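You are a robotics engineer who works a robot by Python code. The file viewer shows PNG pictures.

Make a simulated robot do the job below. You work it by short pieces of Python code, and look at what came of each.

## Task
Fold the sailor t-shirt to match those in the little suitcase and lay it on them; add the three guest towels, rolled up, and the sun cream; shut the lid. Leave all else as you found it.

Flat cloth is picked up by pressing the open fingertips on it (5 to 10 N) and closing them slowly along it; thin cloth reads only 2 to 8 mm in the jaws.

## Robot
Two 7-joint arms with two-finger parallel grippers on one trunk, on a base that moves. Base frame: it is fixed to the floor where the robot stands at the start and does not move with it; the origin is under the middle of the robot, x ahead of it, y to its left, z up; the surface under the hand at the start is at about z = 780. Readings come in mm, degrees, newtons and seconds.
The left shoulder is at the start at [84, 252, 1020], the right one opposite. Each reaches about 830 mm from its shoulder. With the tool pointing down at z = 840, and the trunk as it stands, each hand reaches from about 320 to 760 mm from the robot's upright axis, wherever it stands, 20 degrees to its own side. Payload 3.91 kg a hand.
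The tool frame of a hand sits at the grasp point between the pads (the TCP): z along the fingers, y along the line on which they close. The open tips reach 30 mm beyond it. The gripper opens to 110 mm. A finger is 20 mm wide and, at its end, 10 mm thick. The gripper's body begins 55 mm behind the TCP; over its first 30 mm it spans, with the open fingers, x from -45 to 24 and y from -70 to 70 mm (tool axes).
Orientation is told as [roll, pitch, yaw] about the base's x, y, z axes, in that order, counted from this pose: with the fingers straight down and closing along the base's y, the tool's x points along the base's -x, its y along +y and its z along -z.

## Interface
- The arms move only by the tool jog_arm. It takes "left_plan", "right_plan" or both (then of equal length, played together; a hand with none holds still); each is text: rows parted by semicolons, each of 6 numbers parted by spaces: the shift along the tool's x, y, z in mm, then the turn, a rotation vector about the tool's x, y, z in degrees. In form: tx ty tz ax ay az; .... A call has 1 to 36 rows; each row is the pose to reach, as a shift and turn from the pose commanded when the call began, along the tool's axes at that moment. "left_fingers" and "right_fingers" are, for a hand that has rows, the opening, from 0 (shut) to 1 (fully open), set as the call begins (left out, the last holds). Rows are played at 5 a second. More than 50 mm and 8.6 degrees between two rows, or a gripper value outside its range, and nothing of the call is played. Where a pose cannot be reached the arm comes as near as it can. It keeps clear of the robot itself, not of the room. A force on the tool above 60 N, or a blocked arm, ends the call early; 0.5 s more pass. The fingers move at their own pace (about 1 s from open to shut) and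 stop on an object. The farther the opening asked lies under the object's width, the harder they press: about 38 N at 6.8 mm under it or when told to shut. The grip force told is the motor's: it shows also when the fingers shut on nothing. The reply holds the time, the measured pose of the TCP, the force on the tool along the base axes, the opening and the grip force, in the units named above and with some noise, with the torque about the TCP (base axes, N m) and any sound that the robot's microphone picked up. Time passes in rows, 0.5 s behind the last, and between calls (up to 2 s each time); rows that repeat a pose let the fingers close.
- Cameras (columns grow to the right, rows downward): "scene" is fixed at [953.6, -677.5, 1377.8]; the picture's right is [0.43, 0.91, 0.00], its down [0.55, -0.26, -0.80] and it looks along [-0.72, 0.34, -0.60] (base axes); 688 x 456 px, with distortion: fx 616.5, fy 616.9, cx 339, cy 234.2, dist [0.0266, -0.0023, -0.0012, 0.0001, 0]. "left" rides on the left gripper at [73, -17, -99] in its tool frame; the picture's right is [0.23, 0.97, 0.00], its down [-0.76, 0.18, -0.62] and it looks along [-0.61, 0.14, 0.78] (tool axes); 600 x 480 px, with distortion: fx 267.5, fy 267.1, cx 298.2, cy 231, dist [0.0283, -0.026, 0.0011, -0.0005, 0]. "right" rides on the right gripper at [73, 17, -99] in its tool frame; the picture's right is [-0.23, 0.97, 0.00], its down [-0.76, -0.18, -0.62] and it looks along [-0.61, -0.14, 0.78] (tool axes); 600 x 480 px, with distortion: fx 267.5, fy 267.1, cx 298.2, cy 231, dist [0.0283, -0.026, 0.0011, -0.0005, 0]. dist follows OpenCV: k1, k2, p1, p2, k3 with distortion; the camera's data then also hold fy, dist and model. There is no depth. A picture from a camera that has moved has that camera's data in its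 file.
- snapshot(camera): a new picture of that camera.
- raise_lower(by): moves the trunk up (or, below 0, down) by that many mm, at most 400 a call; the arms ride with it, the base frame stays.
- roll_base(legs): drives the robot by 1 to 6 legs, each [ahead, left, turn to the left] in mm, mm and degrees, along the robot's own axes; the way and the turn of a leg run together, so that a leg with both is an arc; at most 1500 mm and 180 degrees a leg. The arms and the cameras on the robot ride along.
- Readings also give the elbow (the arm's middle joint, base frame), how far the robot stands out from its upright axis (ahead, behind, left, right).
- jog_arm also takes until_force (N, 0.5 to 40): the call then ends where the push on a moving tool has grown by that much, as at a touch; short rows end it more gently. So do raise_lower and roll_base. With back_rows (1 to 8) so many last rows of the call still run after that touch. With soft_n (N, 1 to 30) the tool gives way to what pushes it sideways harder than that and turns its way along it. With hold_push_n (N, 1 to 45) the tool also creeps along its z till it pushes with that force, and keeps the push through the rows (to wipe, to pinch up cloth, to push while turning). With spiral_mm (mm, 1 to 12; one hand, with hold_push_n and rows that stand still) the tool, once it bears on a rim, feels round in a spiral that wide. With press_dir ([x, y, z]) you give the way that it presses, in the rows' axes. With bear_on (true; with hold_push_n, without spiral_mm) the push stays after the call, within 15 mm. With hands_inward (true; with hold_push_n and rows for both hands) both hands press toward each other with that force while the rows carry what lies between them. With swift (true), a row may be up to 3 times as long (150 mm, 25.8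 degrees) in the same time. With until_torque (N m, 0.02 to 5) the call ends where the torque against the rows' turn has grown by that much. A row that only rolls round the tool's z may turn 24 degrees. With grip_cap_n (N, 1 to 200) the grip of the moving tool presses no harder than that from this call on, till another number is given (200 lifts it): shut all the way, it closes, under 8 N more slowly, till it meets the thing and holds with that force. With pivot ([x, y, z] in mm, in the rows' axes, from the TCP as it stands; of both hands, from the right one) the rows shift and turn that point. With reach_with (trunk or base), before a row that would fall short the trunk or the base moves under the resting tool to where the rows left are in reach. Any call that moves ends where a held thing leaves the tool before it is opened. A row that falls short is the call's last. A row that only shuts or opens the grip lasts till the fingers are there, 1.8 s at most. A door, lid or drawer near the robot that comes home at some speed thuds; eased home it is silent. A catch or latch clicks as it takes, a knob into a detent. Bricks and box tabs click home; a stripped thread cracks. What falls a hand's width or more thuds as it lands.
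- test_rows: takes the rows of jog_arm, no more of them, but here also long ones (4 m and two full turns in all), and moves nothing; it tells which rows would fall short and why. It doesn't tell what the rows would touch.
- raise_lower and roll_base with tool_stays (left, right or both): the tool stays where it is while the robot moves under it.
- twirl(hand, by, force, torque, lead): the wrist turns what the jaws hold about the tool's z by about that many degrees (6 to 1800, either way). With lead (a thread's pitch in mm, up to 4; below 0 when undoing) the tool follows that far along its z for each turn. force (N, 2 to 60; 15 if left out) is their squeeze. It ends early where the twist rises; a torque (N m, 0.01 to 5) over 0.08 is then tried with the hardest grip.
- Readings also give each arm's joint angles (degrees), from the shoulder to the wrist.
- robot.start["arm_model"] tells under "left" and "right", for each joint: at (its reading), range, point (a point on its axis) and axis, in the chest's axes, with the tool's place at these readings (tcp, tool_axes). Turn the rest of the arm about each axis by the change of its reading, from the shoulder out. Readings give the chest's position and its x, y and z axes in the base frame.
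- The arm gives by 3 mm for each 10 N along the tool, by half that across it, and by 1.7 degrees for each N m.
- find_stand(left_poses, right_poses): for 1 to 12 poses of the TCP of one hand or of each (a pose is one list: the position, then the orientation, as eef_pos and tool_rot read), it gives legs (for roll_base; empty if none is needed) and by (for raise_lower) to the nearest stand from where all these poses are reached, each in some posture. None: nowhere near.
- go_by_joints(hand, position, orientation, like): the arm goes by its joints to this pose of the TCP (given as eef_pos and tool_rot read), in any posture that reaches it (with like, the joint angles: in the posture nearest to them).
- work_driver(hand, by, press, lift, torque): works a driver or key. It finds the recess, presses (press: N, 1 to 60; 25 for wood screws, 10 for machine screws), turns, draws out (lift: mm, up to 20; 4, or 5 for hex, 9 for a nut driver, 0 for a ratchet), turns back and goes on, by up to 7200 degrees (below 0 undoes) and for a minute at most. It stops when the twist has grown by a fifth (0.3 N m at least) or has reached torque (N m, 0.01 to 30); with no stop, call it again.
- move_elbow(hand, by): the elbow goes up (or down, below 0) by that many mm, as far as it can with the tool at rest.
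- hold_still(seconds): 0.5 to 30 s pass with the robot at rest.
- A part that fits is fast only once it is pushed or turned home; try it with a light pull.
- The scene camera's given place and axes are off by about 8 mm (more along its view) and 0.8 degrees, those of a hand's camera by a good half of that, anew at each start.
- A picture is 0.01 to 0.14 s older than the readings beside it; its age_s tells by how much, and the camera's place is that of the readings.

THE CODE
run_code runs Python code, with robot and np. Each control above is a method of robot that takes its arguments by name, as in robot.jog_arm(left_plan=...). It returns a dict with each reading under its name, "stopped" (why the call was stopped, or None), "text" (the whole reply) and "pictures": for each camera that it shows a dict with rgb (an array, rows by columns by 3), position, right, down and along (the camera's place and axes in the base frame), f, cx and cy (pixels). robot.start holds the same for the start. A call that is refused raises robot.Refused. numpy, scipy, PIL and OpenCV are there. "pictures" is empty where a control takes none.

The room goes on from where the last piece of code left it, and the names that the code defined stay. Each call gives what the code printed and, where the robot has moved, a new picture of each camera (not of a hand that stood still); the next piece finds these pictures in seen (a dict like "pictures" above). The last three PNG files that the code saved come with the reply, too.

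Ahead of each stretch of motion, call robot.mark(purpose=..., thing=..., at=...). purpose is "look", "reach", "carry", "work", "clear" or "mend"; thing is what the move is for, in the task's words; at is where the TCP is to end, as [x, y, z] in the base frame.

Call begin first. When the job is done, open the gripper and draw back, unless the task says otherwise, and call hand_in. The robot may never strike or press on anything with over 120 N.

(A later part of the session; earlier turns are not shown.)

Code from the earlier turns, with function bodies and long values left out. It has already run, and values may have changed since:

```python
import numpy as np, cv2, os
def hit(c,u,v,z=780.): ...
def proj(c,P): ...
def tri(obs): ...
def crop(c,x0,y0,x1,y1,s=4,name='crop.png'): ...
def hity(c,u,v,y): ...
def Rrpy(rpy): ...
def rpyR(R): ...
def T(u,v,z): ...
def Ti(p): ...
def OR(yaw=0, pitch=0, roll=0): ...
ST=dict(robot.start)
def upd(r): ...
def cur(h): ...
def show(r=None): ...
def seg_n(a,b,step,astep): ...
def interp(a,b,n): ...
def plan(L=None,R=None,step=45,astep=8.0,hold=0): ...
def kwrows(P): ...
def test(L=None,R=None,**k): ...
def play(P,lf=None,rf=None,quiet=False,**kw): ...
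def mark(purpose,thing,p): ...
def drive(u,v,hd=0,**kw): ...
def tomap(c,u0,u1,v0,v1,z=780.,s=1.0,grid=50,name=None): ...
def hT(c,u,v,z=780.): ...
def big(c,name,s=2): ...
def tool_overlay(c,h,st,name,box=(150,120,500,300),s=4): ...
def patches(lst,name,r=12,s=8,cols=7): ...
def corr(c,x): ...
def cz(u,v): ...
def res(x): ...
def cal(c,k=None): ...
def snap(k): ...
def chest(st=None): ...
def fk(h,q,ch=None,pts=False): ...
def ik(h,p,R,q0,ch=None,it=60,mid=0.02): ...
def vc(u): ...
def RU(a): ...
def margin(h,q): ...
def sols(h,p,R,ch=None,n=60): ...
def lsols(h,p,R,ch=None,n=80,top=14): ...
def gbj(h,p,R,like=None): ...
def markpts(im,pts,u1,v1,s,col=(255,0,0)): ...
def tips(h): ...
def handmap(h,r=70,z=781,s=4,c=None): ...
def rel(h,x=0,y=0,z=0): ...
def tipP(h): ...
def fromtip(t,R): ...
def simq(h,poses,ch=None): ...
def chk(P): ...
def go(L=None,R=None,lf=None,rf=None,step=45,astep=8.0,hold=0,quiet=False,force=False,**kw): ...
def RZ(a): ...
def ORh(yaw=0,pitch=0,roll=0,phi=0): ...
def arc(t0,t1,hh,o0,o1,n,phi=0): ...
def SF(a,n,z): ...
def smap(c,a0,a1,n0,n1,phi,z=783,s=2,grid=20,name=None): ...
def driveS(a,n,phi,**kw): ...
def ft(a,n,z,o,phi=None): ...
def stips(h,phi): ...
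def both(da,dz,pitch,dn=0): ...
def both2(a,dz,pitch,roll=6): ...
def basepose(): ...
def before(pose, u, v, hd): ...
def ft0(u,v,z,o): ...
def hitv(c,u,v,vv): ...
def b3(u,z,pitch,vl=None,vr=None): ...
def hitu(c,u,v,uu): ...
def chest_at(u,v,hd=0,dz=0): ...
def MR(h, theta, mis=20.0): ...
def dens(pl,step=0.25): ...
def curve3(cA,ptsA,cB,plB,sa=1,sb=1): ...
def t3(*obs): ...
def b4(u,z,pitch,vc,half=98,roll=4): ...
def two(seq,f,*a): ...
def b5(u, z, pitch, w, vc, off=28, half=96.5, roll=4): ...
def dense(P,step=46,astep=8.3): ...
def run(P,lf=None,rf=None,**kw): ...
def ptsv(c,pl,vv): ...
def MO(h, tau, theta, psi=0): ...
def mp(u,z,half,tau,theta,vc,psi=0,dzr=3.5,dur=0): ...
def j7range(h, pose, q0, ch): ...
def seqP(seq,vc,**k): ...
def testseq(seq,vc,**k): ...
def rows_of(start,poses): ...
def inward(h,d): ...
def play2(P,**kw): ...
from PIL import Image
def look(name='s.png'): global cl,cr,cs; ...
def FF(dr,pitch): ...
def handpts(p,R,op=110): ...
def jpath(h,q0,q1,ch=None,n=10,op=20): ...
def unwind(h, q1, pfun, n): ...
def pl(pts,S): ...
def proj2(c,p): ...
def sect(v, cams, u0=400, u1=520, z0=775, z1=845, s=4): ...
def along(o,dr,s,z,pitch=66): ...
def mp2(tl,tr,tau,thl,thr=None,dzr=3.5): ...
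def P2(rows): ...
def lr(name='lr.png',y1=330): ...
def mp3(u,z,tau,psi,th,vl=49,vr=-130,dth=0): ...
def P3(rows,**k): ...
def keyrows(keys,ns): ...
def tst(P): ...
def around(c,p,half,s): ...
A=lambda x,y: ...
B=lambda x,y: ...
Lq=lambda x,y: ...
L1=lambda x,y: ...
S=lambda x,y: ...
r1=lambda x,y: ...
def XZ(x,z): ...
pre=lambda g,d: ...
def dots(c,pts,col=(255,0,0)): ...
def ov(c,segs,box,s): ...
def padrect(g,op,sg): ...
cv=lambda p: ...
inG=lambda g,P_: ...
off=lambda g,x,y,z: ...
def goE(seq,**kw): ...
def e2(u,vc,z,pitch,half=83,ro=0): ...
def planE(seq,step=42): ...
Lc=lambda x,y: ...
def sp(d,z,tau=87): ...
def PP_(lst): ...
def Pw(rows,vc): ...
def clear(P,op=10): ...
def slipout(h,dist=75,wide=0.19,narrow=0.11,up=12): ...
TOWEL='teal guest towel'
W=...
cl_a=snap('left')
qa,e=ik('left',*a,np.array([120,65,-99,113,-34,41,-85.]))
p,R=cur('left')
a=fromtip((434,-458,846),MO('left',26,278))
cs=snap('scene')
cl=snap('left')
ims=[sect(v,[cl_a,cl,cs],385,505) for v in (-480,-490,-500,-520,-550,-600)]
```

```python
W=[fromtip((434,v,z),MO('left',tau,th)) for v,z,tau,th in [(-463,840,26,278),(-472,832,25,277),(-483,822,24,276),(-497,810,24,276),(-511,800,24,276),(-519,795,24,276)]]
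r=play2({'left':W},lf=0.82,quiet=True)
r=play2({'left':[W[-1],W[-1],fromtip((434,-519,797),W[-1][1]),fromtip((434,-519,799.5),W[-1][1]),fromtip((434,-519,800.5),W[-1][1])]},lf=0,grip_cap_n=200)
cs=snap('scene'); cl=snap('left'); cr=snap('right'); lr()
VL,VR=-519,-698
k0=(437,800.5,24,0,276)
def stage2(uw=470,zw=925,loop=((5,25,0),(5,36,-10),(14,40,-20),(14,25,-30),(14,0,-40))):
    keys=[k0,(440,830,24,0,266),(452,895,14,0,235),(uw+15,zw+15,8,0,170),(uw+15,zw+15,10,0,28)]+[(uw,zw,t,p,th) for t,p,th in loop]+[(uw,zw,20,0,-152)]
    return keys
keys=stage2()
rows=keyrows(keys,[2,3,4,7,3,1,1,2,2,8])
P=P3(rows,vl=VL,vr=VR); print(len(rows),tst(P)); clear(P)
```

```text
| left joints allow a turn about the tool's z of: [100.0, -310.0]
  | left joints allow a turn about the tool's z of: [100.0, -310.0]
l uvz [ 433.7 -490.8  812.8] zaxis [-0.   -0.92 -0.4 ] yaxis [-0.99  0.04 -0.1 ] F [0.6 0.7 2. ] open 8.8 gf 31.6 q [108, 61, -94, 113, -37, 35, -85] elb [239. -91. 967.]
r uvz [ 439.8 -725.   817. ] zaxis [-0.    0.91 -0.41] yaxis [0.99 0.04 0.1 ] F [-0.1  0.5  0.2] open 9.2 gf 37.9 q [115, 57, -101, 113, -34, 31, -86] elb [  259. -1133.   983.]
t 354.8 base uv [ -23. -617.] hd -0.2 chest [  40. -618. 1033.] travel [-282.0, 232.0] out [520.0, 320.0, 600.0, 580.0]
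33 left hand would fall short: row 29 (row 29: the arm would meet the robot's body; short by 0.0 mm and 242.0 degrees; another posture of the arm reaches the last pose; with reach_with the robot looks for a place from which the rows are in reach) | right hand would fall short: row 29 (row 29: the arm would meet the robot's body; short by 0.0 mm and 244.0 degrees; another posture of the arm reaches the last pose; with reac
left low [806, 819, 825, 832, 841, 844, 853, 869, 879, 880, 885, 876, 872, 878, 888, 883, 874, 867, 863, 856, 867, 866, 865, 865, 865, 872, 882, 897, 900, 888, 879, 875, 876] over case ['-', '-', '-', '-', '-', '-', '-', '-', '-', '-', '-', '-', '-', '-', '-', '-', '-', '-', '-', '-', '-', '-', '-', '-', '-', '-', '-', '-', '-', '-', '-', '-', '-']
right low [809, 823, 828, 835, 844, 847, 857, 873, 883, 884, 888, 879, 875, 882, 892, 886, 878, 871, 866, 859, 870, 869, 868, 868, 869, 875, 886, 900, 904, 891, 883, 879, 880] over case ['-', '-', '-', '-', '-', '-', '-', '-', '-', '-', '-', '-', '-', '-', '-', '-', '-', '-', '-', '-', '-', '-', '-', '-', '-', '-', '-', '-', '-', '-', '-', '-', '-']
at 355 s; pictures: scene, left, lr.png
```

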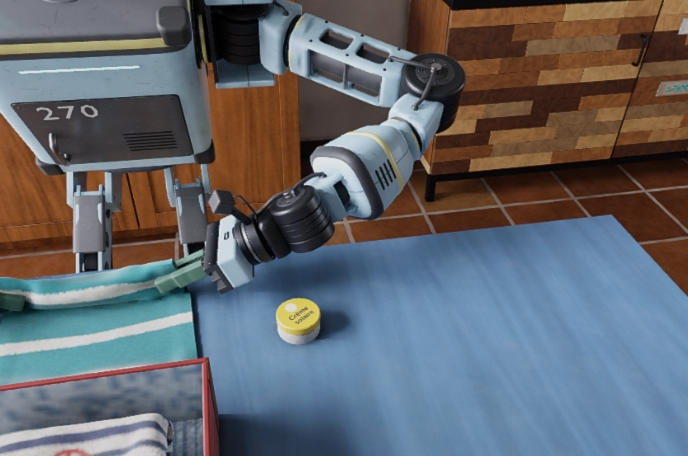

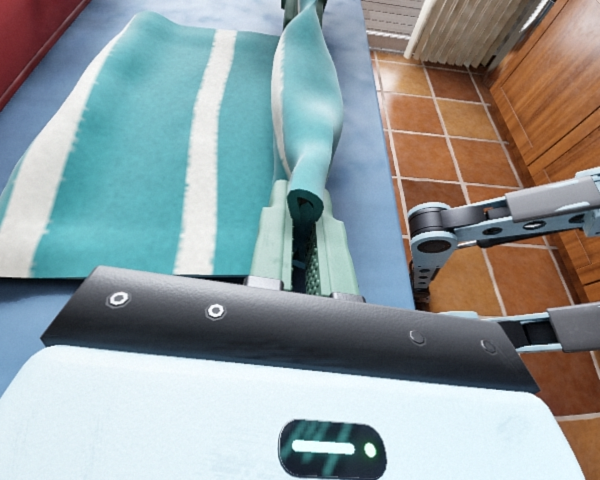

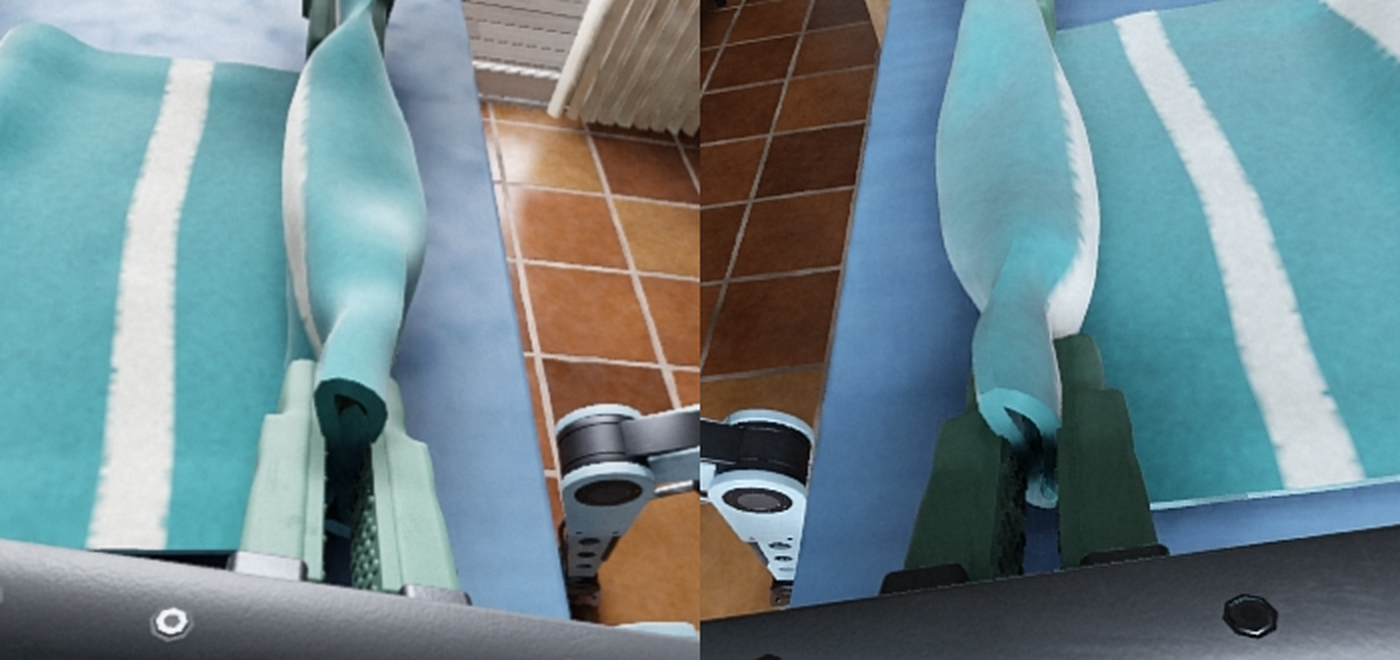

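```python
keys=[k0,(440,830,24,0,266),(452,900,14,0,235),(480,955,8,0,170),(485,935,10,0,28)]
rows=keyrows(keys,[2,4,5,10])
P=P3(rows,vl=VL,vr=VR); print(tst(P))
mark('work',TOWEL,T(470,-608,930))
r=play2(P,swift=True,lf=0,rf=0)
cs=snap('scene'); cl=snap('left'); cr=snap('right'); lr(); crop(cs,0,150,280,370,4,'s.png')
k1=(485,935,10,0,28)
for name,uw,loop in [('E',470,((5,25,0),(5,36,-10),(14,40,-20),(14,25,-30),(14,0,-40))),('E2',450,((5,18,2),(5,30,-10),(14,34,-20),(14,20,-30),(14,0,-44))),('E3',440,((4,16,2),(4,27,-10),(13,30,-20),(16,16,-32),(16,0,-46)))]:
    keys=[k1]+[(uw,925,t,p,th) for t,p,th in loop]+[(uw+10,925,20,0,-154)]
    print(name,tst(P3(keyrows(keys,[5,2,2,3,4,15]),vl=VL,vr=VR)))
```

```text
every row is in reach
  | left joints allow a turn about the tool's z of: [360.0, -50.0]
  | right joints allow a turn about the tool's z of: [60.0, -360.0]
l uvz [ 485.1 -490.6  940.2] zaxis [ 0.01 -0.98 -0.18] yaxis [ 0.47  0.16 -0.87] F [ 1.4 -0.2  0.9] open 8.2 gf 28.8 q [144, 54, -125, 106, 15, 42, 132] elb [ 266. -111. 1079.]
r uvz [ 484.7 -727.5  943.9] zaxis [ 0.    0.99 -0.17] yaxis [-0.47  0.15  0.87] F [-0.3  1.3 -0.1] open 8.8 gf 38.3 q [146, 51, -126, 106, 19, 41, 129] elb [  275. -1113.  1088.]
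t 359.5 base uv [ -23. -617.] hd -0.2 chest [  40. -618. 1033.] travel [-282.0, 232.0] out [570.0, 320.0, 580.0, 570.0]
E every row is in reach
E2 every row is in reach
E3 every row is in reach
at 361 s; pictures: scene, right, left, lr.png, s.png
```

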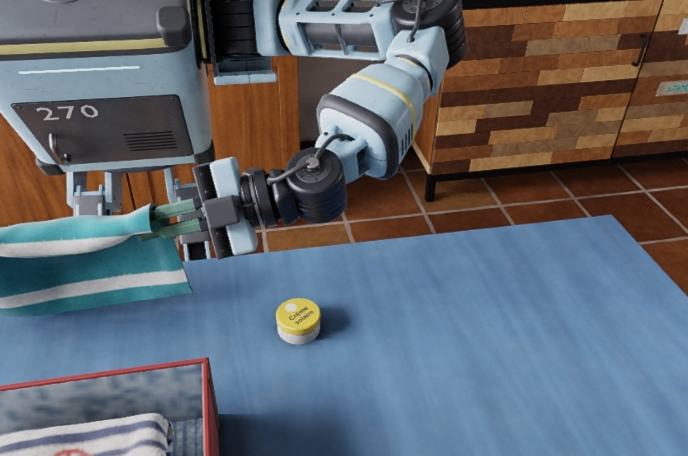

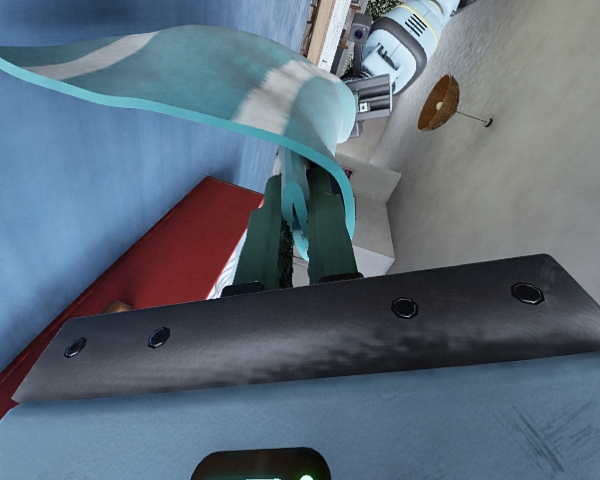

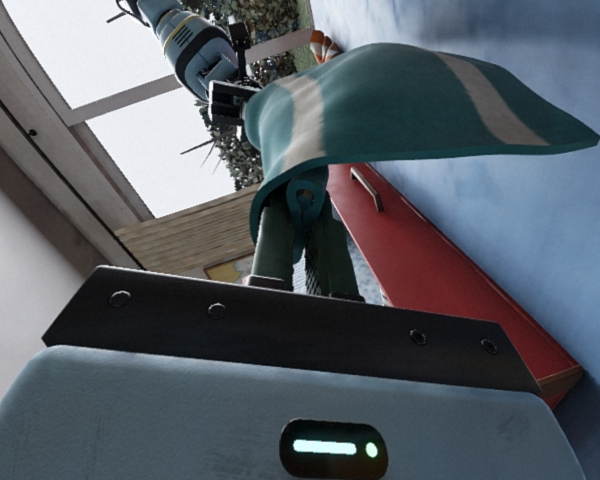

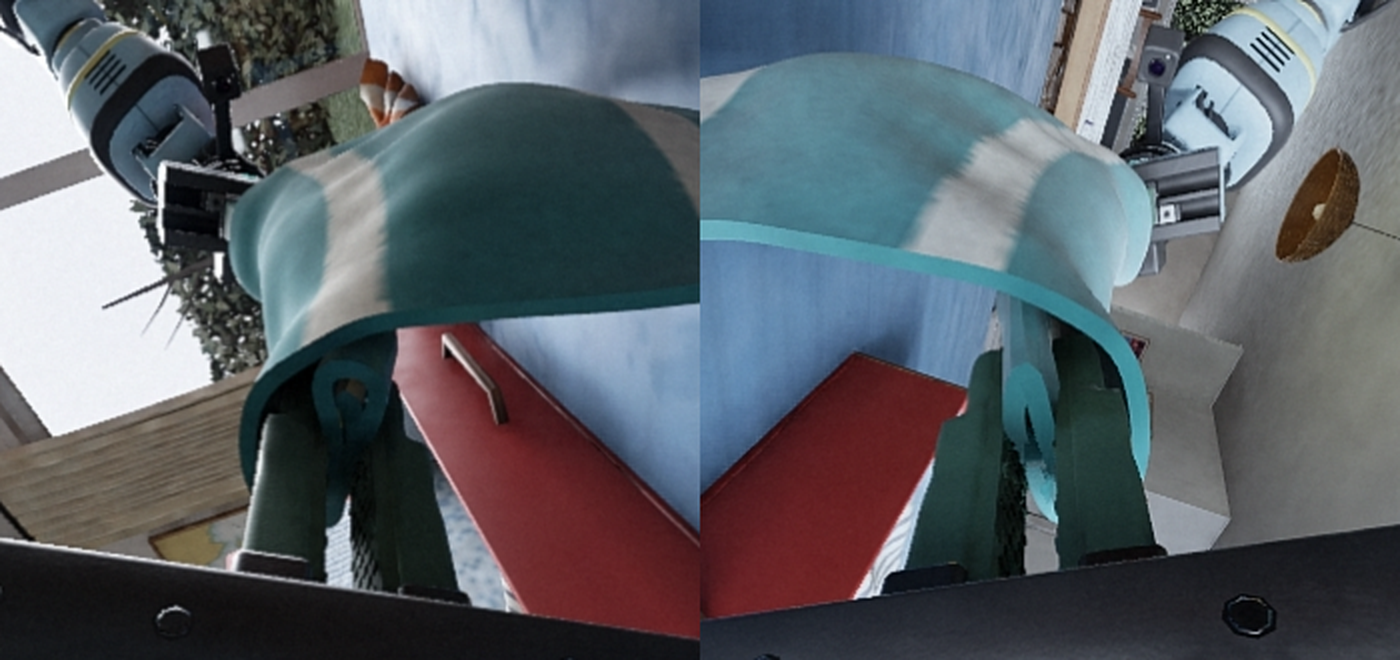

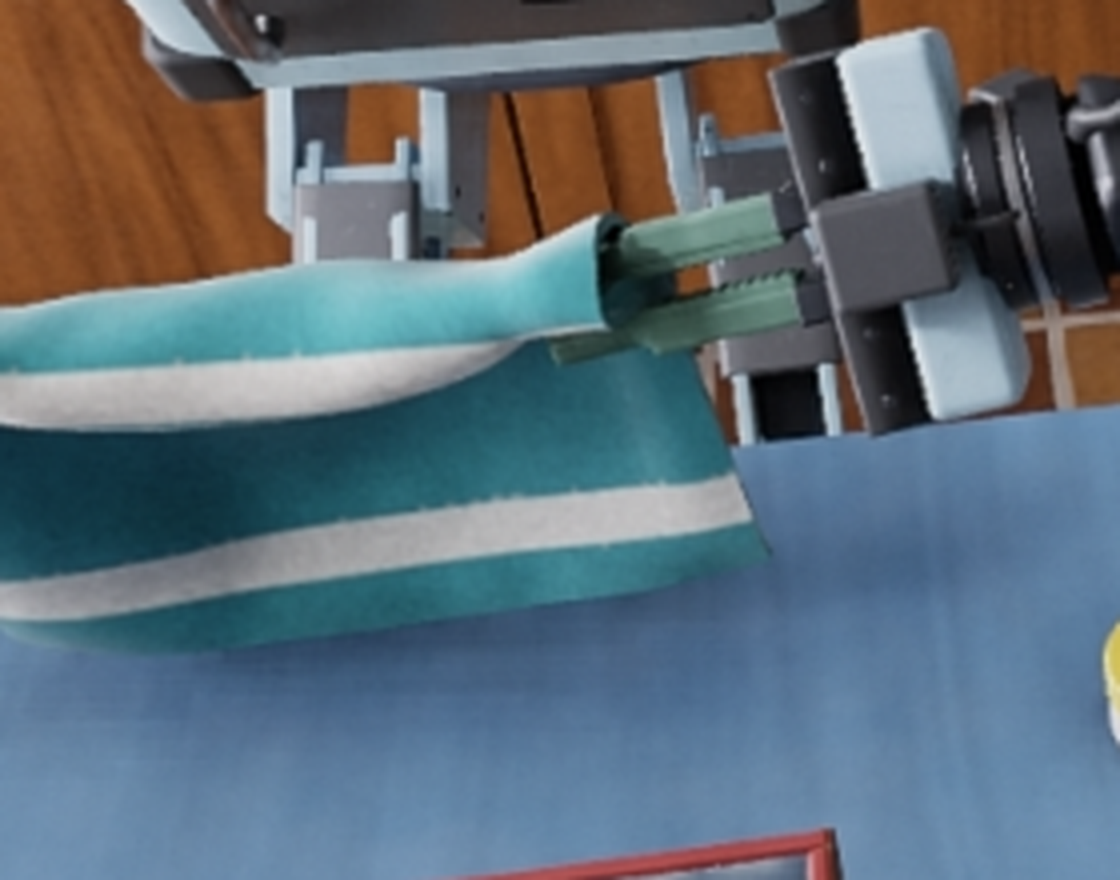

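```python
loop=((4,16,2),(4,27,-10),(13,30,-20),(16,16,-32),(16,0,-46)); uw=440
keys=[k1]+[(uw,925,t,p,th) for t,p,th in loop]+[(500,905,20,0,-154)]
P=P3(keyrows(keys,[5,2,2,3,4,14]),vl=VL,vr=VR); print(tst(P)); clear(P)
r=play2(P)
cs=snap('scene'); cl=snap('left'); cr=snap('right'); lr(); crop(cs,0,150,280,370,4,'s.png')
```

```text
every row is in reach
left low [873, 869, 865, 863, 860, 858, 854, 859, 865, 866, 867, 868, 869, 869, 870, 871, 873, 876, 881, 887, 894, 897, 888, 879, 872, 866, 862, 859, 857, 856] over case ['-', '-', '-', '-', '-', '-', '-', '-', '-', '-', '-', '-', '-', '-', '-', '-', '-', '-', '-', '-', '-', '-', '-', '-', '-', '-', '-', '-', '-', '-']
right low [877, 872, 869, 866, 864, 862, 858, 863, 869, 869, 870, 872, 872, 872, 873, 874, 876, 880, 885, 891, 898, 900, 891, 883, 876, 870, 865, 862, 860, 860] over case ['-', '-', '-', '-', '-', '-', '-', '-', '-', '-', '-', '-', '-', '-', '-', '-', '-', '-', '-', '-', '-', '-', '-', '-', '-', '-', '-', '-', '-', '-']
  | left joints allow a turn about the tool's z of: [360.0, -10.0]
  | right joints allow a turn about the tool's z of: [10.0, -360.0]
l uvz [ 499.7 -490.8  914.7] zaxis [-0.   -0.94 -0.35] yaxis [-0.44 -0.31  0.84] F [1.  0.5 0.9] open 7.8 gf 27.7 q [115, 56, -84, 102, 147, -47, 173] elb [ 269. -110.  989.]
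r uvz [ 499.9 -727.   918.2] zaxis [ 0.    0.94 -0.34] yaxis [ 0.43 -0.31 -0.85] F [-0.5  0.8  0.2] open 8.8 gf 37.7 q [119, 53, -90, 103, 149, -43, 172] elb [  277. -1120.  1002.]
t 368.7 base uv [ -23. -617.] hd -0.2 chest [  40. -618. 1034.] travel [-282.0, 232.0] out [620.0, 320.0, 580.0, 570.0]
at 369 s; pictures: scene, right, left, lr.png, s.png
```

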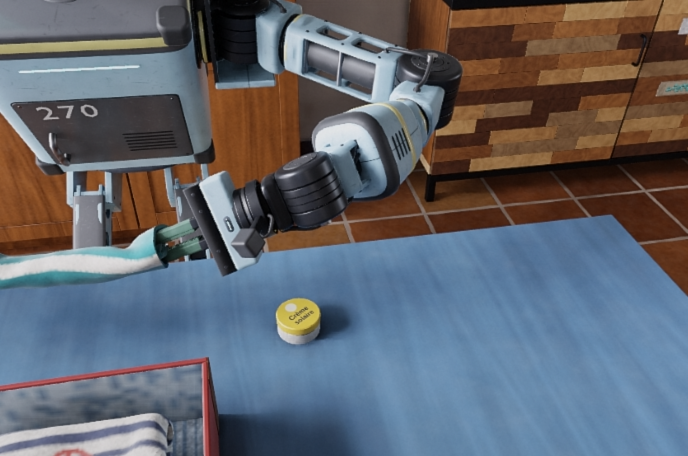

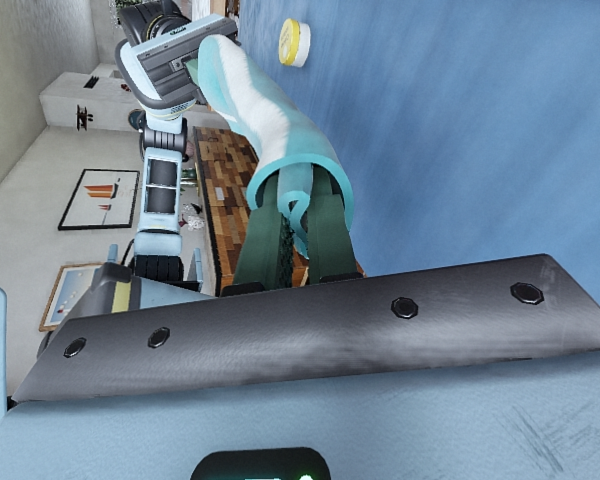

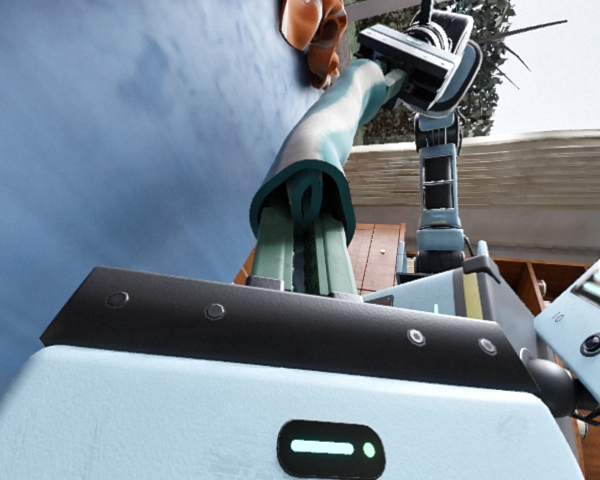

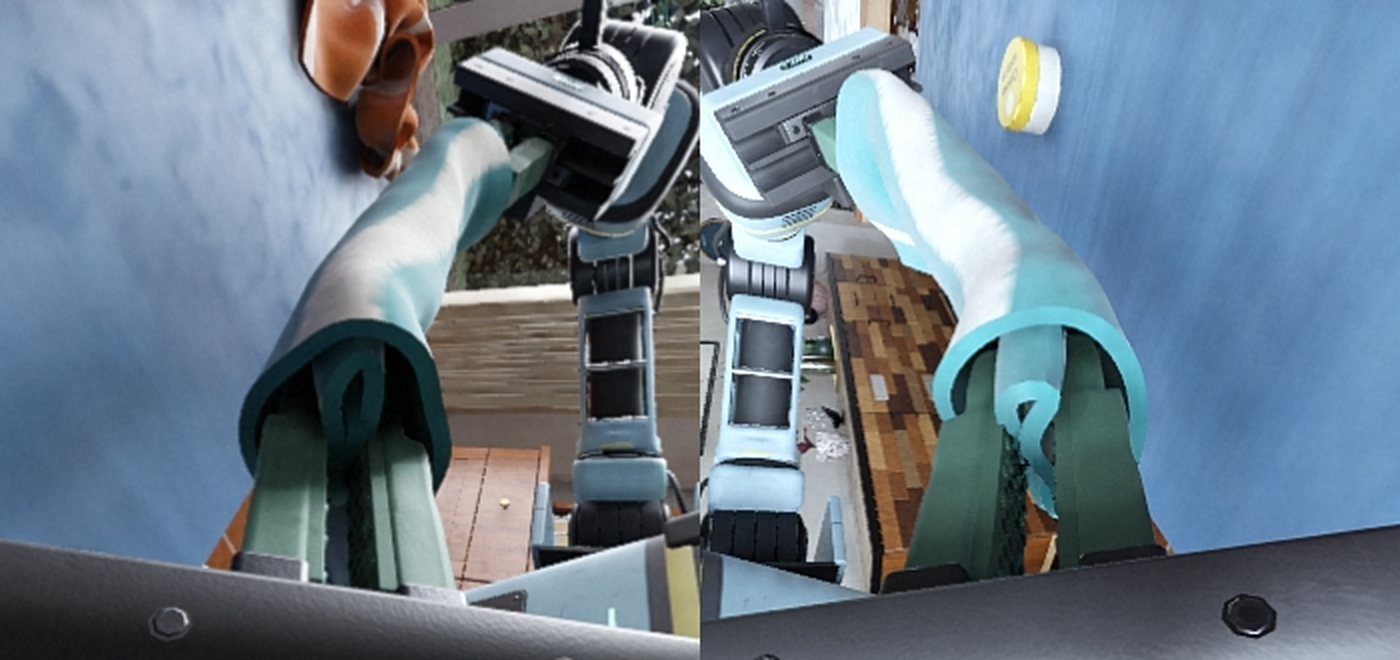

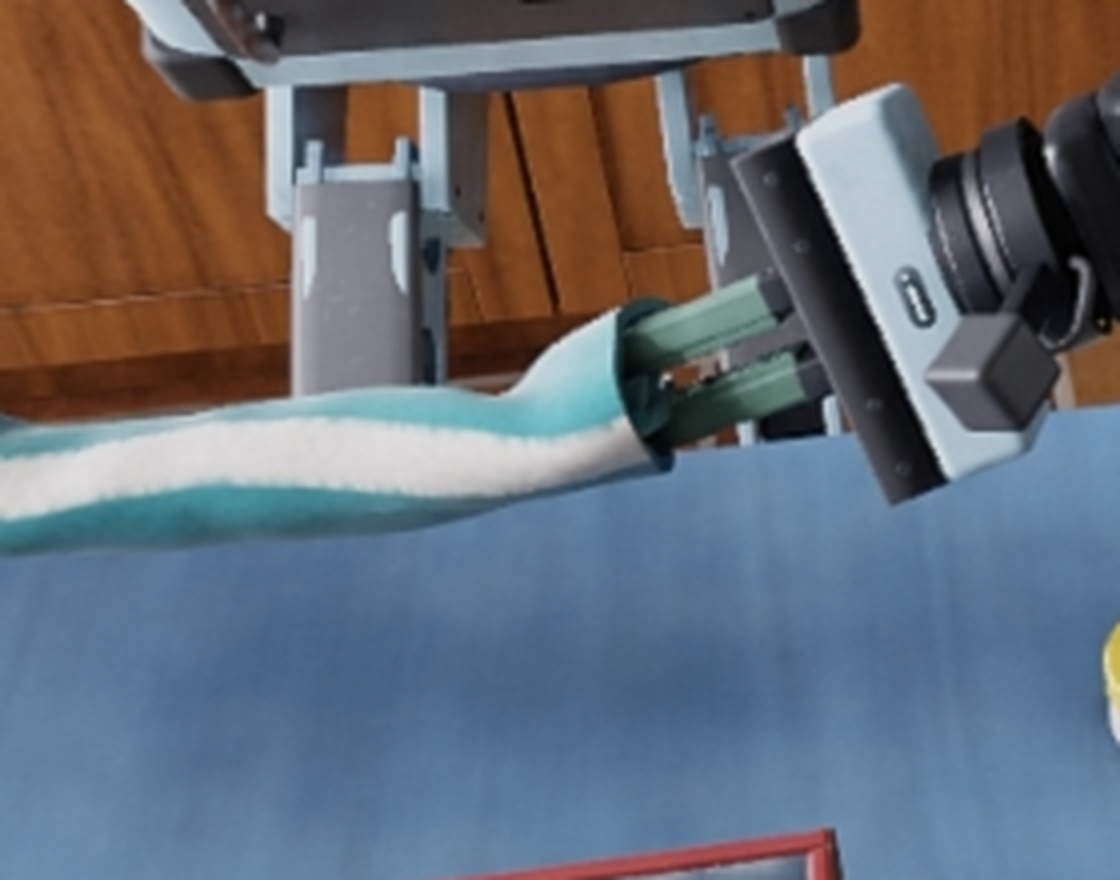

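```python
rows=[(520,878,24,0,-154),(532,852,29,0,-154),(526,833,33,0,-155),(500,826,35,0,-155),(474,820,36,0,-156),(458,811,37,0,-156),(450,804,38,0,-156)]
P=P3(rows,vl=VL,vr=VR); print(tst(P)); clear(P)
mark('carry',TOWEL,T(450,-608,822))
r=play2(P)
r=slipout('right',76,wide=0.18,narrow=0.125)
cs=snap('scene'); cl=snap('left'); cr=snap('right'); lr(); crop(cs,0,150,280,370,4,'s.png')
ims=[sect(v,[cs,cl,cr],390,510) for v in (-550,-580,-610,-640,-680,-720)]
Image.fromarray(np.vstack([np.hstack(ims[:3]),np.hstack(ims[3:])])).save('sect.png')
```

```text
every row is in reach
left low [837, 821, 810, 807, 803, 796, 790] over case ['-', '-', '-', '-', '-', '-', '-']
right low [841, 824, 814, 811, 807, 800, 793] over case ['-', '-', '-', '-', '-', '-', '-']
  | left joints allow a turn about the tool's z of: [360.0, -10.0]
  | right joints allow a turn about the tool's z of: [10.0, -360.0]
l uvz [ 449.8 -495.3  823.9] zaxis [-0.   -0.79 -0.61] yaxis [-0.4  -0.56  0.73] F [ 1.  -1.8  0.2] open 7.8 gf 27.7 q [141, 51, -126, 113, 147, -29, 173] elb [ 280. -122. 1070.]
r uvz [ 449.8 -721.8  826.8] zaxis [-0.01  0.79 -0.61] yaxis [ 0.41 -0.55 -0.73] F [0.2 2.4 0.7] open 8.8 gf 38.1 q [142, 48, -127, 113, 151, -27, 172] elb [  292. -1100.  1078.]
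t 373.2 base uv [ -23. -617.] hd -0.2 chest [  40. -618. 1034.] travel [-282.0, 232.0] out [570.0, 320.0, 570.0, 560.0]
  | right joints allow a turn about the tool's z of: [10.0, -360.0]
  | right joints allow a turn about the tool's z of: [10.0, -360.0]
  | stopped in row 5 (right hand): the held thing left the tool; the commanded pose is now the measured one
STOPPED: stopped in row 5 (right hand): the held thing left the tool; the commanded pose is now the measured one
l uvz [ 449.9 -494.8  822.9] zaxis [-0.   -0.79 -0.61] yaxis [-0.4  -0.56  0.72] F [0.8 0.7 0.6] open 7.8 gf 28.0 q [141, 51, -126, 113, 147, -29, 173] elb [ 280. -122. 1069.]
r uvz [ 449.7 -786.8  879.7] zaxis [-0.01  0.79 -0.61] yaxis [ 0.41 -0.55 -0.73] F [-0.  -0.3  0.1] open 13.6 gf 0.1 q [150, 58, -127, 113, 150, -40, 173] elb [  239. -1141.  1090.]
t 375.5 base uv [ -23. -617.] hd -0.2 chest [  40. -618. 1034.] travel [-283.0, 231.0] out [580.0, 320.0, 570.0, 600.0]
at 376 s; pictures: scene, right, left, lr.png, s.png, sect.png
```

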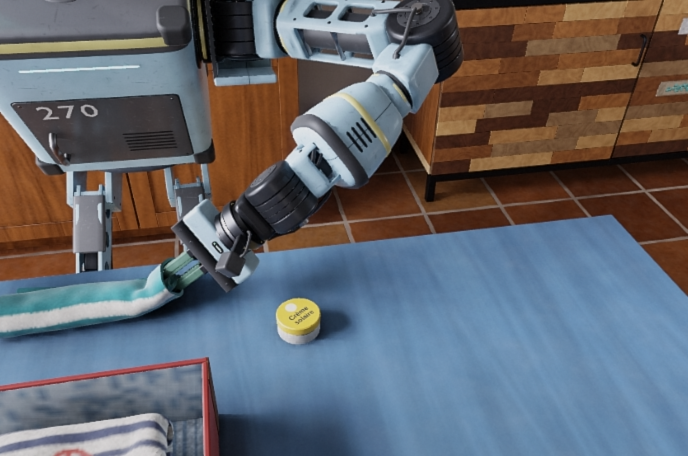

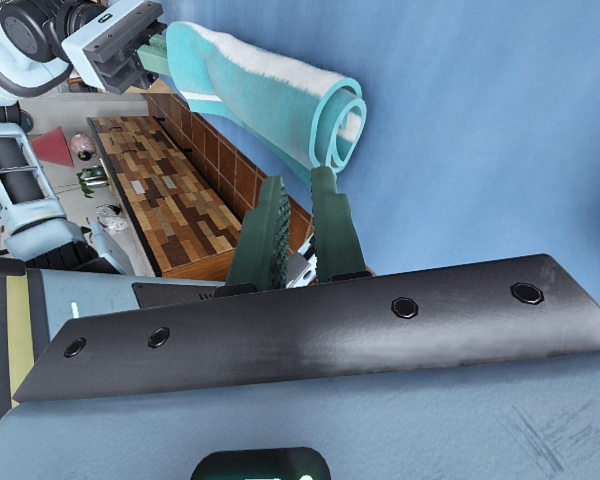

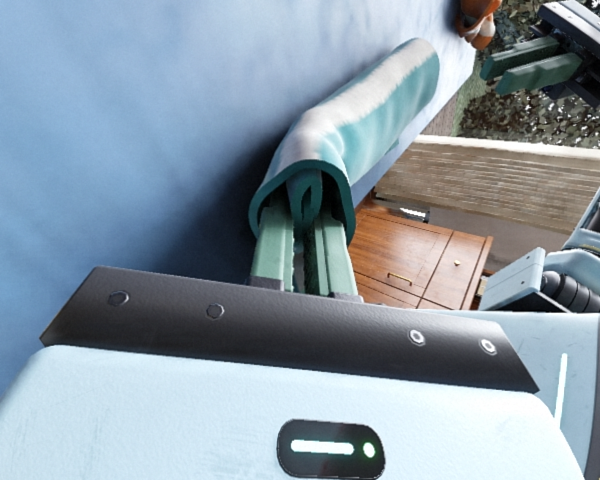

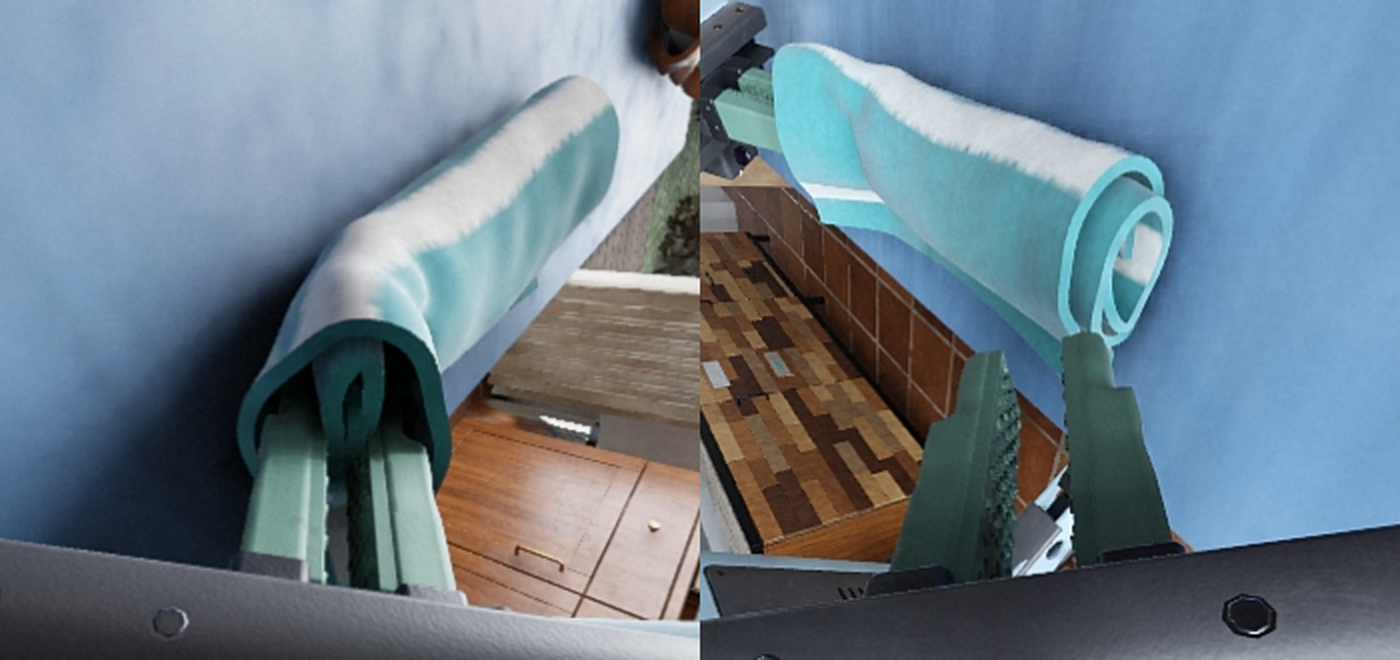

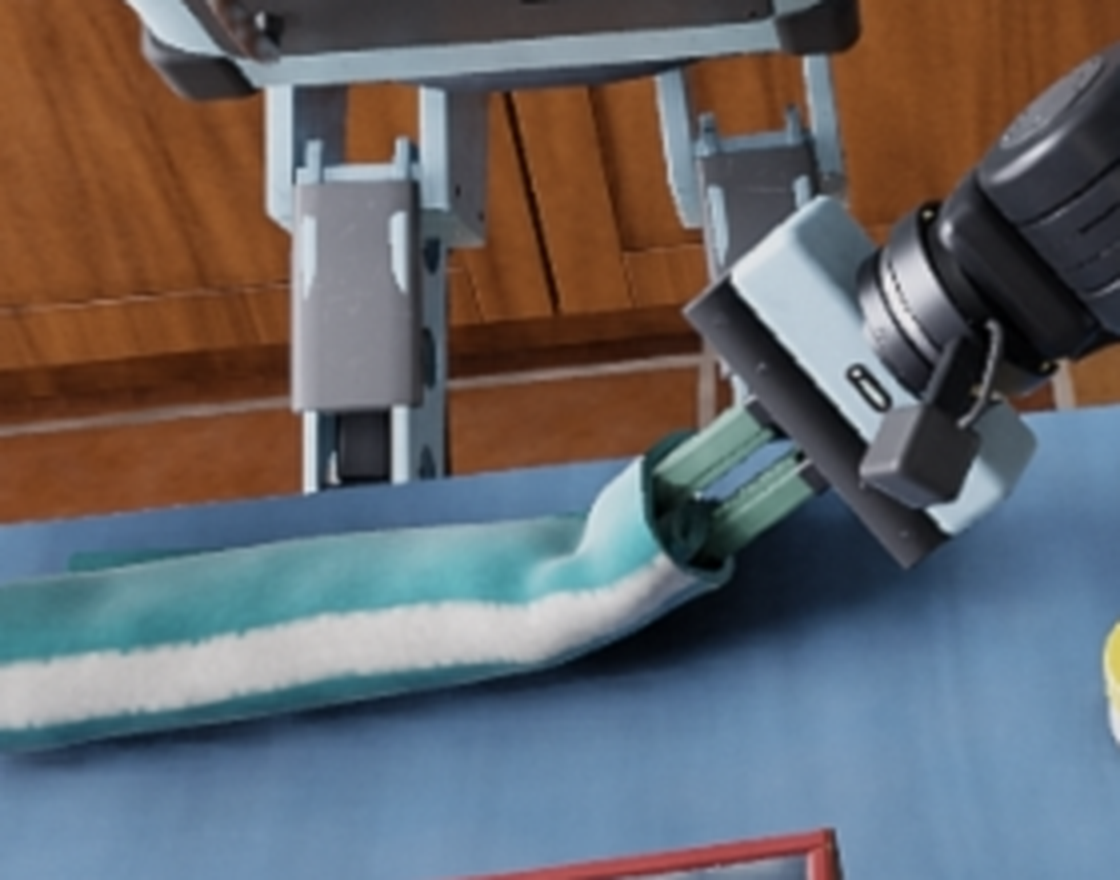

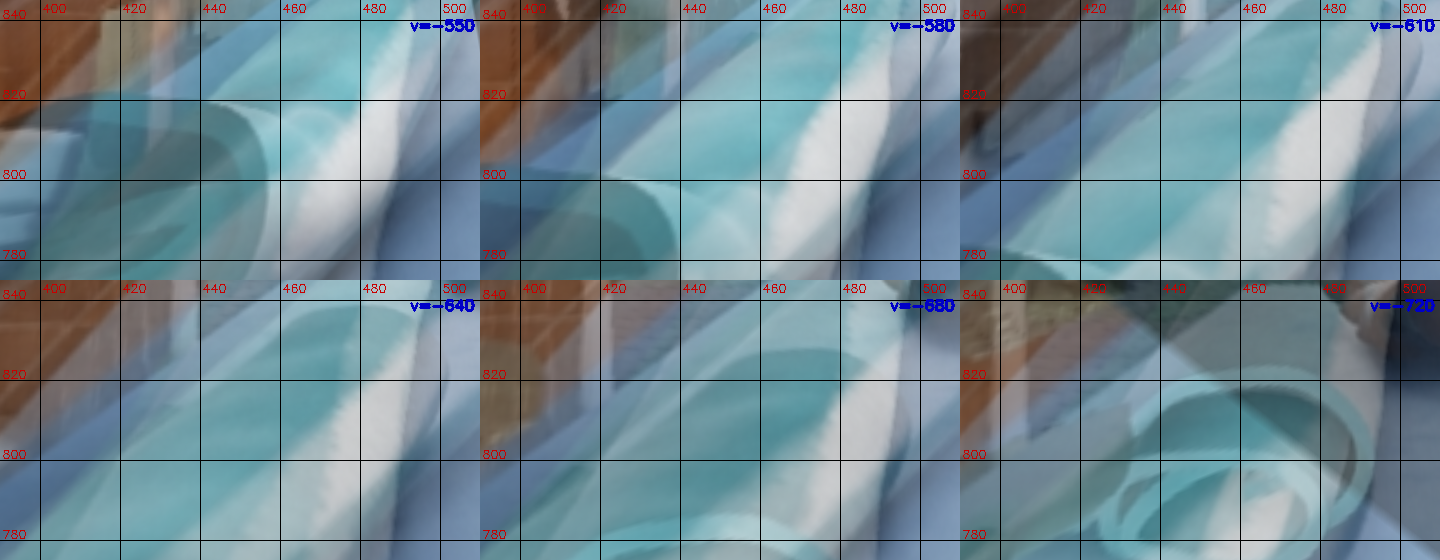

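```python
def grabmid(u,v,zg=788,op=0.8,close=0.16):
    pG=fromtip((u,v,862),OR(90,0,0))
    qG,e=ik('right',*pG,np.array([135,30,-90,90,100,-96,-28.]))
    t0=tipP('right')
    PR=unwind('right',qG,pl([t0,(t0[0],t0[1]+10,890),(u,(t0[1]+v)/2+12,902),(u,v-8,884),(u,v,862)],[0,.18,.55,.87,1]),16)
    PR+=[ft0(u,v,z,(90,0,0)) for z in (838,815,798,zg+2)]
    clear({'right':PR},88)
    mark('reach',TOWEL,PR[-1][0])
    play2({'right':PR},rf=op,swift=True,quiet=True)
    c=snap('right'); Image.fromarray(c['rgb']).save('pre.png')
    return play2({'right':[ft0(u,v,zg,(90,0,0))]},rf=close,grip_cap_n=200)
r=grabmid(455,-610)
cs=snap('scene'); cl=snap('left'); cr=snap('right')
```

```text
right low [834, 850, 866, 876, 885, 888, 885, 884, 884, 881, 879, 878, 878, 877, 870, 862, 838, 815, 798, 790] over case ['-', '-', '-', '-', '-', '-', '-', '-', '-', '-', '-', '-', '-', '-', '-', '-', '-', '-', '-', '-']
  | right joints allow a turn about the tool's z of: [180.0, -160.0]
  | right joints allow a turn about the tool's z of: [180.0, -160.0]
l uvz [ 449.7 -494.9  822.9] zaxis [-0.   -0.79 -0.61] yaxis [-0.4  -0.56  0.72] F [0.8 0.1 0.4] open 7.8 gf 27.7 q [141, 51, -126, 113, 148, -29, 172] elb [ 282. -123. 1070.]
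r uvz [ 454.5 -609.3  820. ] zaxis [ 0.01  0.   -1.  ] yaxis [-1.    0.   -0.01] F [-2.1  1.1  6.3] open 23.5 gf 19.3 q [132, 11, -101, 95, 96, -80, -7] elb [ 386. -907. 1060.]
t 381.3 base uv [ -23. -617.] hd -0.2 chest [  39. -618. 1035.] travel [-283.0, 231.0] out [570.0, 320.0, 570.0, 350.0]
at 382 s; pictures: scene, right, pre.png
```

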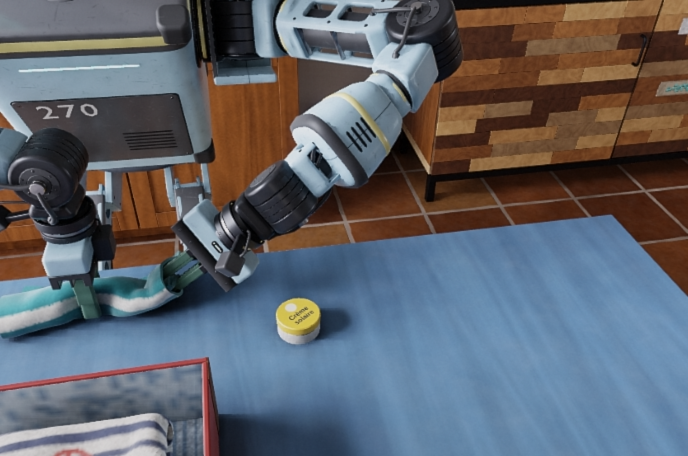

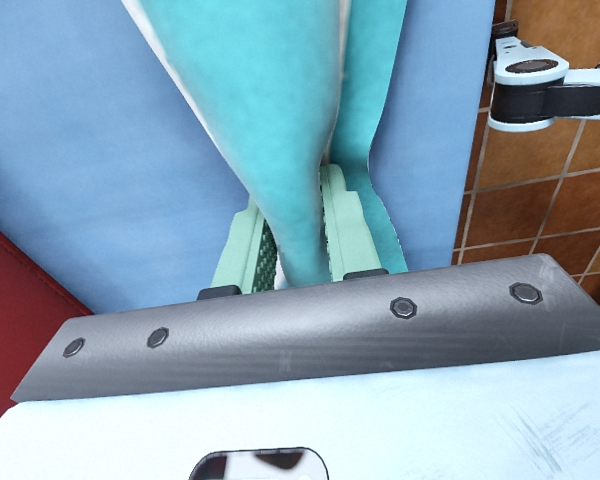

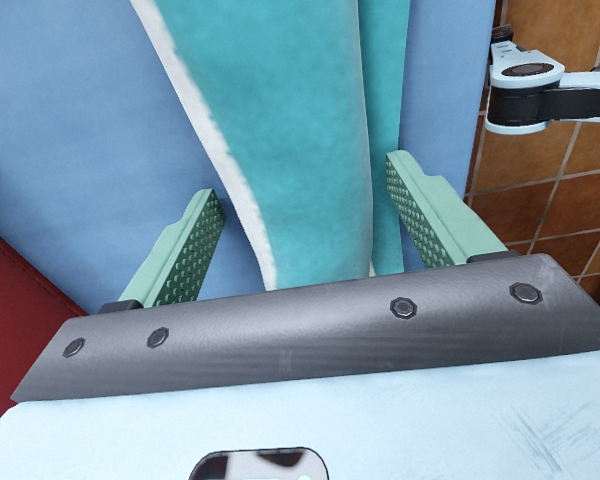

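```python
def slip2(h,dist=78,op=0.15):
    p,R=cur(h); s=1 if h=='left' else -1
    d2=T(0,s*np.cos(np.radians(35)),np.sin(np.radians(35)))
    mark('clear',TOWEL,p+d2*dist)
    return play2({h:[(p+d2*d+T(0,0,e),R) for d,e in ((1,0),(3,0),(12,0),(30,0),(54,4),(dist,12))]},**{h[0]+'f':op},grip_cap_n=200)
r=slip2('left')
cs=snap('scene'); cl=snap('left'); cr=snap('right'); crop(cs,0,150,280,370,4,'s.png')
```

```text
  | left joints allow a turn about the tool's z of: [360.0, -10.0]
l uvz [ 449.4 -430.   880.1] zaxis [-0.   -0.79 -0.61] yaxis [-0.4  -0.56  0.73] F [0.7 0.8 0.2] open 17.0 gf 0.1 q [149, 62, -125, 113, 148, -43, 173] elb [ 228.  -85. 1082.]
r uvz [ 454.2 -609.8  820.8] zaxis [ 0.01  0.01 -1.  ] yaxis [-1.    0.   -0.01] F [-1.8  1.   6.4] open 22.4 gf 25.2 q [132, 12, -101, 96, 96, -80, -7] elb [ 385. -908. 1061.]
t 383.3 base uv [ -23. -617.] hd -0.2 chest [  39. -618. 1035.] travel [-283.0, 231.0] out [570.0, 320.0, 610.0, 350.0]
at 383 s; pictures: scene, left, s.png
```

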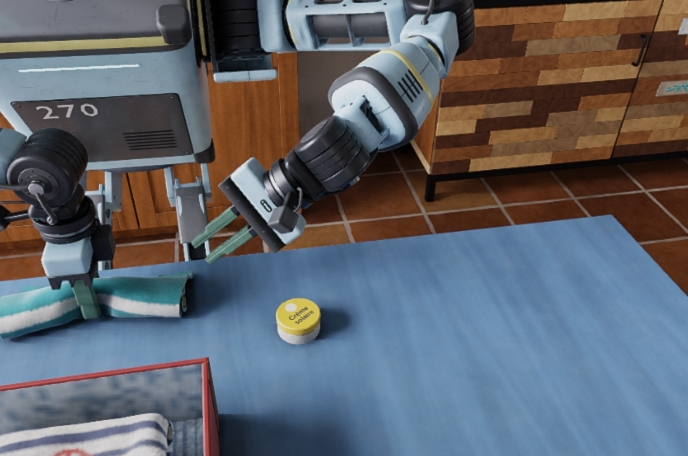

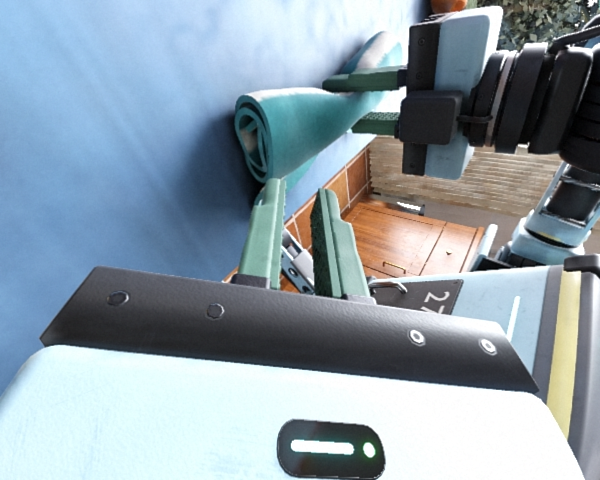

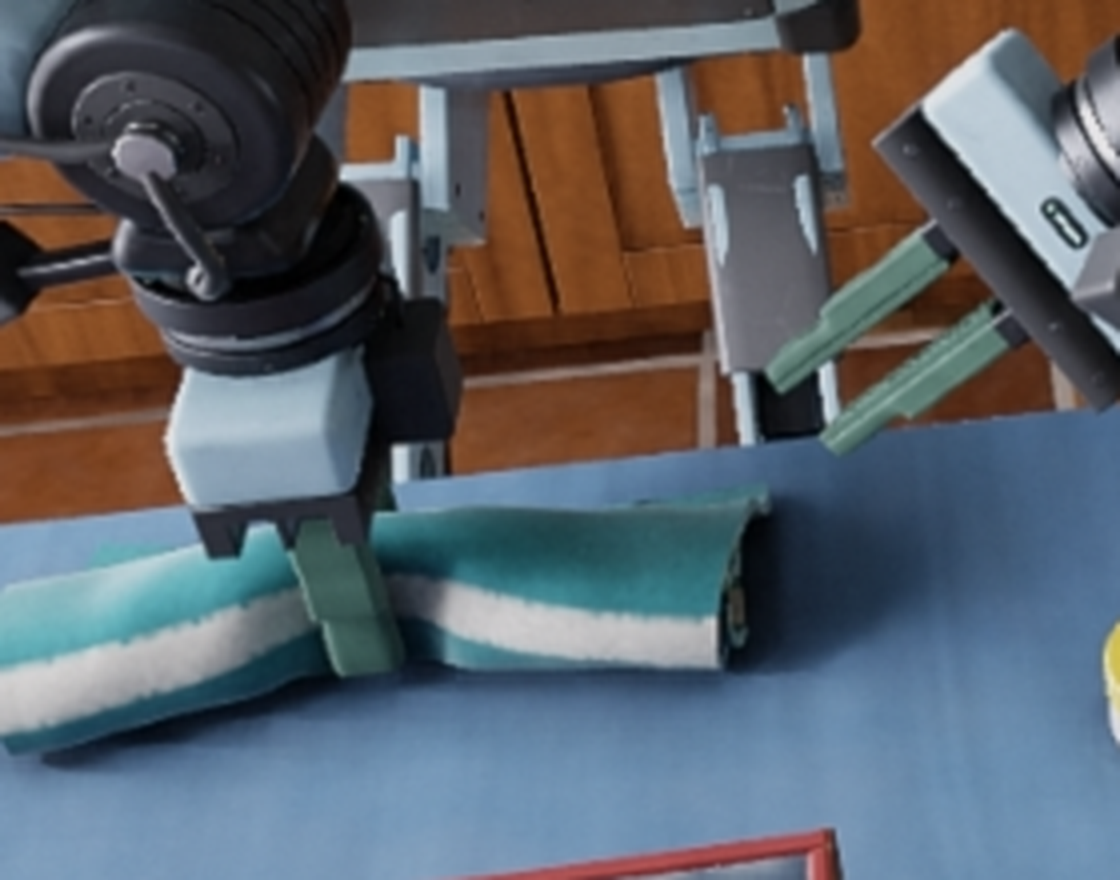

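```python
def carry_up(tR,tL):
    pL1=fromtip(tL,OR(-90,0,0))
    qL1,e=ik('left',*pL1,np.array([135,40,-90,100,100,-96,-28.]))
    n=16; t0=tipP('left'); s0=tipP('right')
    PL=unwind('left',qL1,pl([t0,(t0[0]-5,t0[1],905),(tL[0],tL[1],975),tL],[0,.18,.7,1]),n)
    fR=pl([s0,s0+(0,0,8),s0+(3,-2,52),(s0[0]+70,s0[1]-55,935),tR],[0,.1,.27,.6,1])
    PR=[ft0(*fR(k/n),(90,0,0)) for k in range(1,n+1)]
    P={'left':PL,'right':PR}; clear(P,60)
    return play2(P,swift=True,lf=0.5)
mark('carry',TOWEL,T(788,-866,830))
r=carry_up((655,-790,985),(410,-470,1000))
drive(132,-690,0)
cs=snap('scene'); cl=snap('left'); cr=snap('right')
tomap(cr,600,1000,-1080,-620,800,2,50,'m.png')
```

```text
left low [847, 867, 886, 900, 915, 921, 926, 932, 940, 949, 959, 968, 976, 984, 992, 1000] over case ['-', '-', '-', '-', '-', '-', '-', '-', '-', '-', '-', '-', '-', '-', '-', '-']
right low [796, 805, 821, 838, 855, 872, 890, 907, 925, 938, 946, 954, 962, 969, 977, 985] over case ['-', '-', '-', '-', '-', '-', '-', '-', '-', '-', '-', 1038, 961, 969, 977, 985]
  | left joints allow a turn about the tool's z of: [160.0, -190.0]
  | right joints allow a turn about the tool's z of: [240.0, -100.0]
l uvz [ 410.6 -471.2 1029.6] zaxis [ 0.  0. -1.] yaxis [ 1.   -0.01  0.  ] F [0.1 0.  0. ] open 54.7 gf 0.1 q [150, 37, -86, 110, 116, -101, -14] elb [ 311. -188. 1147.]
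r uvz [ 656.  -789.6 1012.8] zaxis [-0. -0. -1.] yaxis [-1.  0.  0.] F [-0.1  0.1 -1. ] open 22.1 gf 24.9 q [142, 8, -95, 32, 102, -104, -66] elb [ 374. -886. 1123.]
t 387.0 base uv [ -23. -617.] hd -0.2 chest [  40. -618. 1034.] travel [-283.0, 231.0] out [740.0, 320.0, 490.0, 330.0]
l uvz [ 565.1 -543.3 1029.3] zaxis [ 0.  0. -1.] yaxis [1. 0. 0.] F [0.1 0.1 0.2] open 54.7 gf 0.1 q [150, 38, -86, 110, 116, -101, -14] elb [ 464. -260. 1147.]
r uvz [ 812.  -861.2 1012.2] zaxis [-0. -0. -1.] yaxis [-1. -0.  0.] F [-0.3 -0.4 -1. ] open 22.1 gf 24.5 q [142, 8, -95, 32, 102, -104, -66] elb [ 529. -958. 1123.]
t 388.9 base uv [ 127. -693.] hd 0.0 chest [ 195. -691. 1034.] travel [-283.0, 231.0] out [740.0, 320.0, 490.0, 330.0]
at 389 s; pictures: scene, right, left, m.png
```

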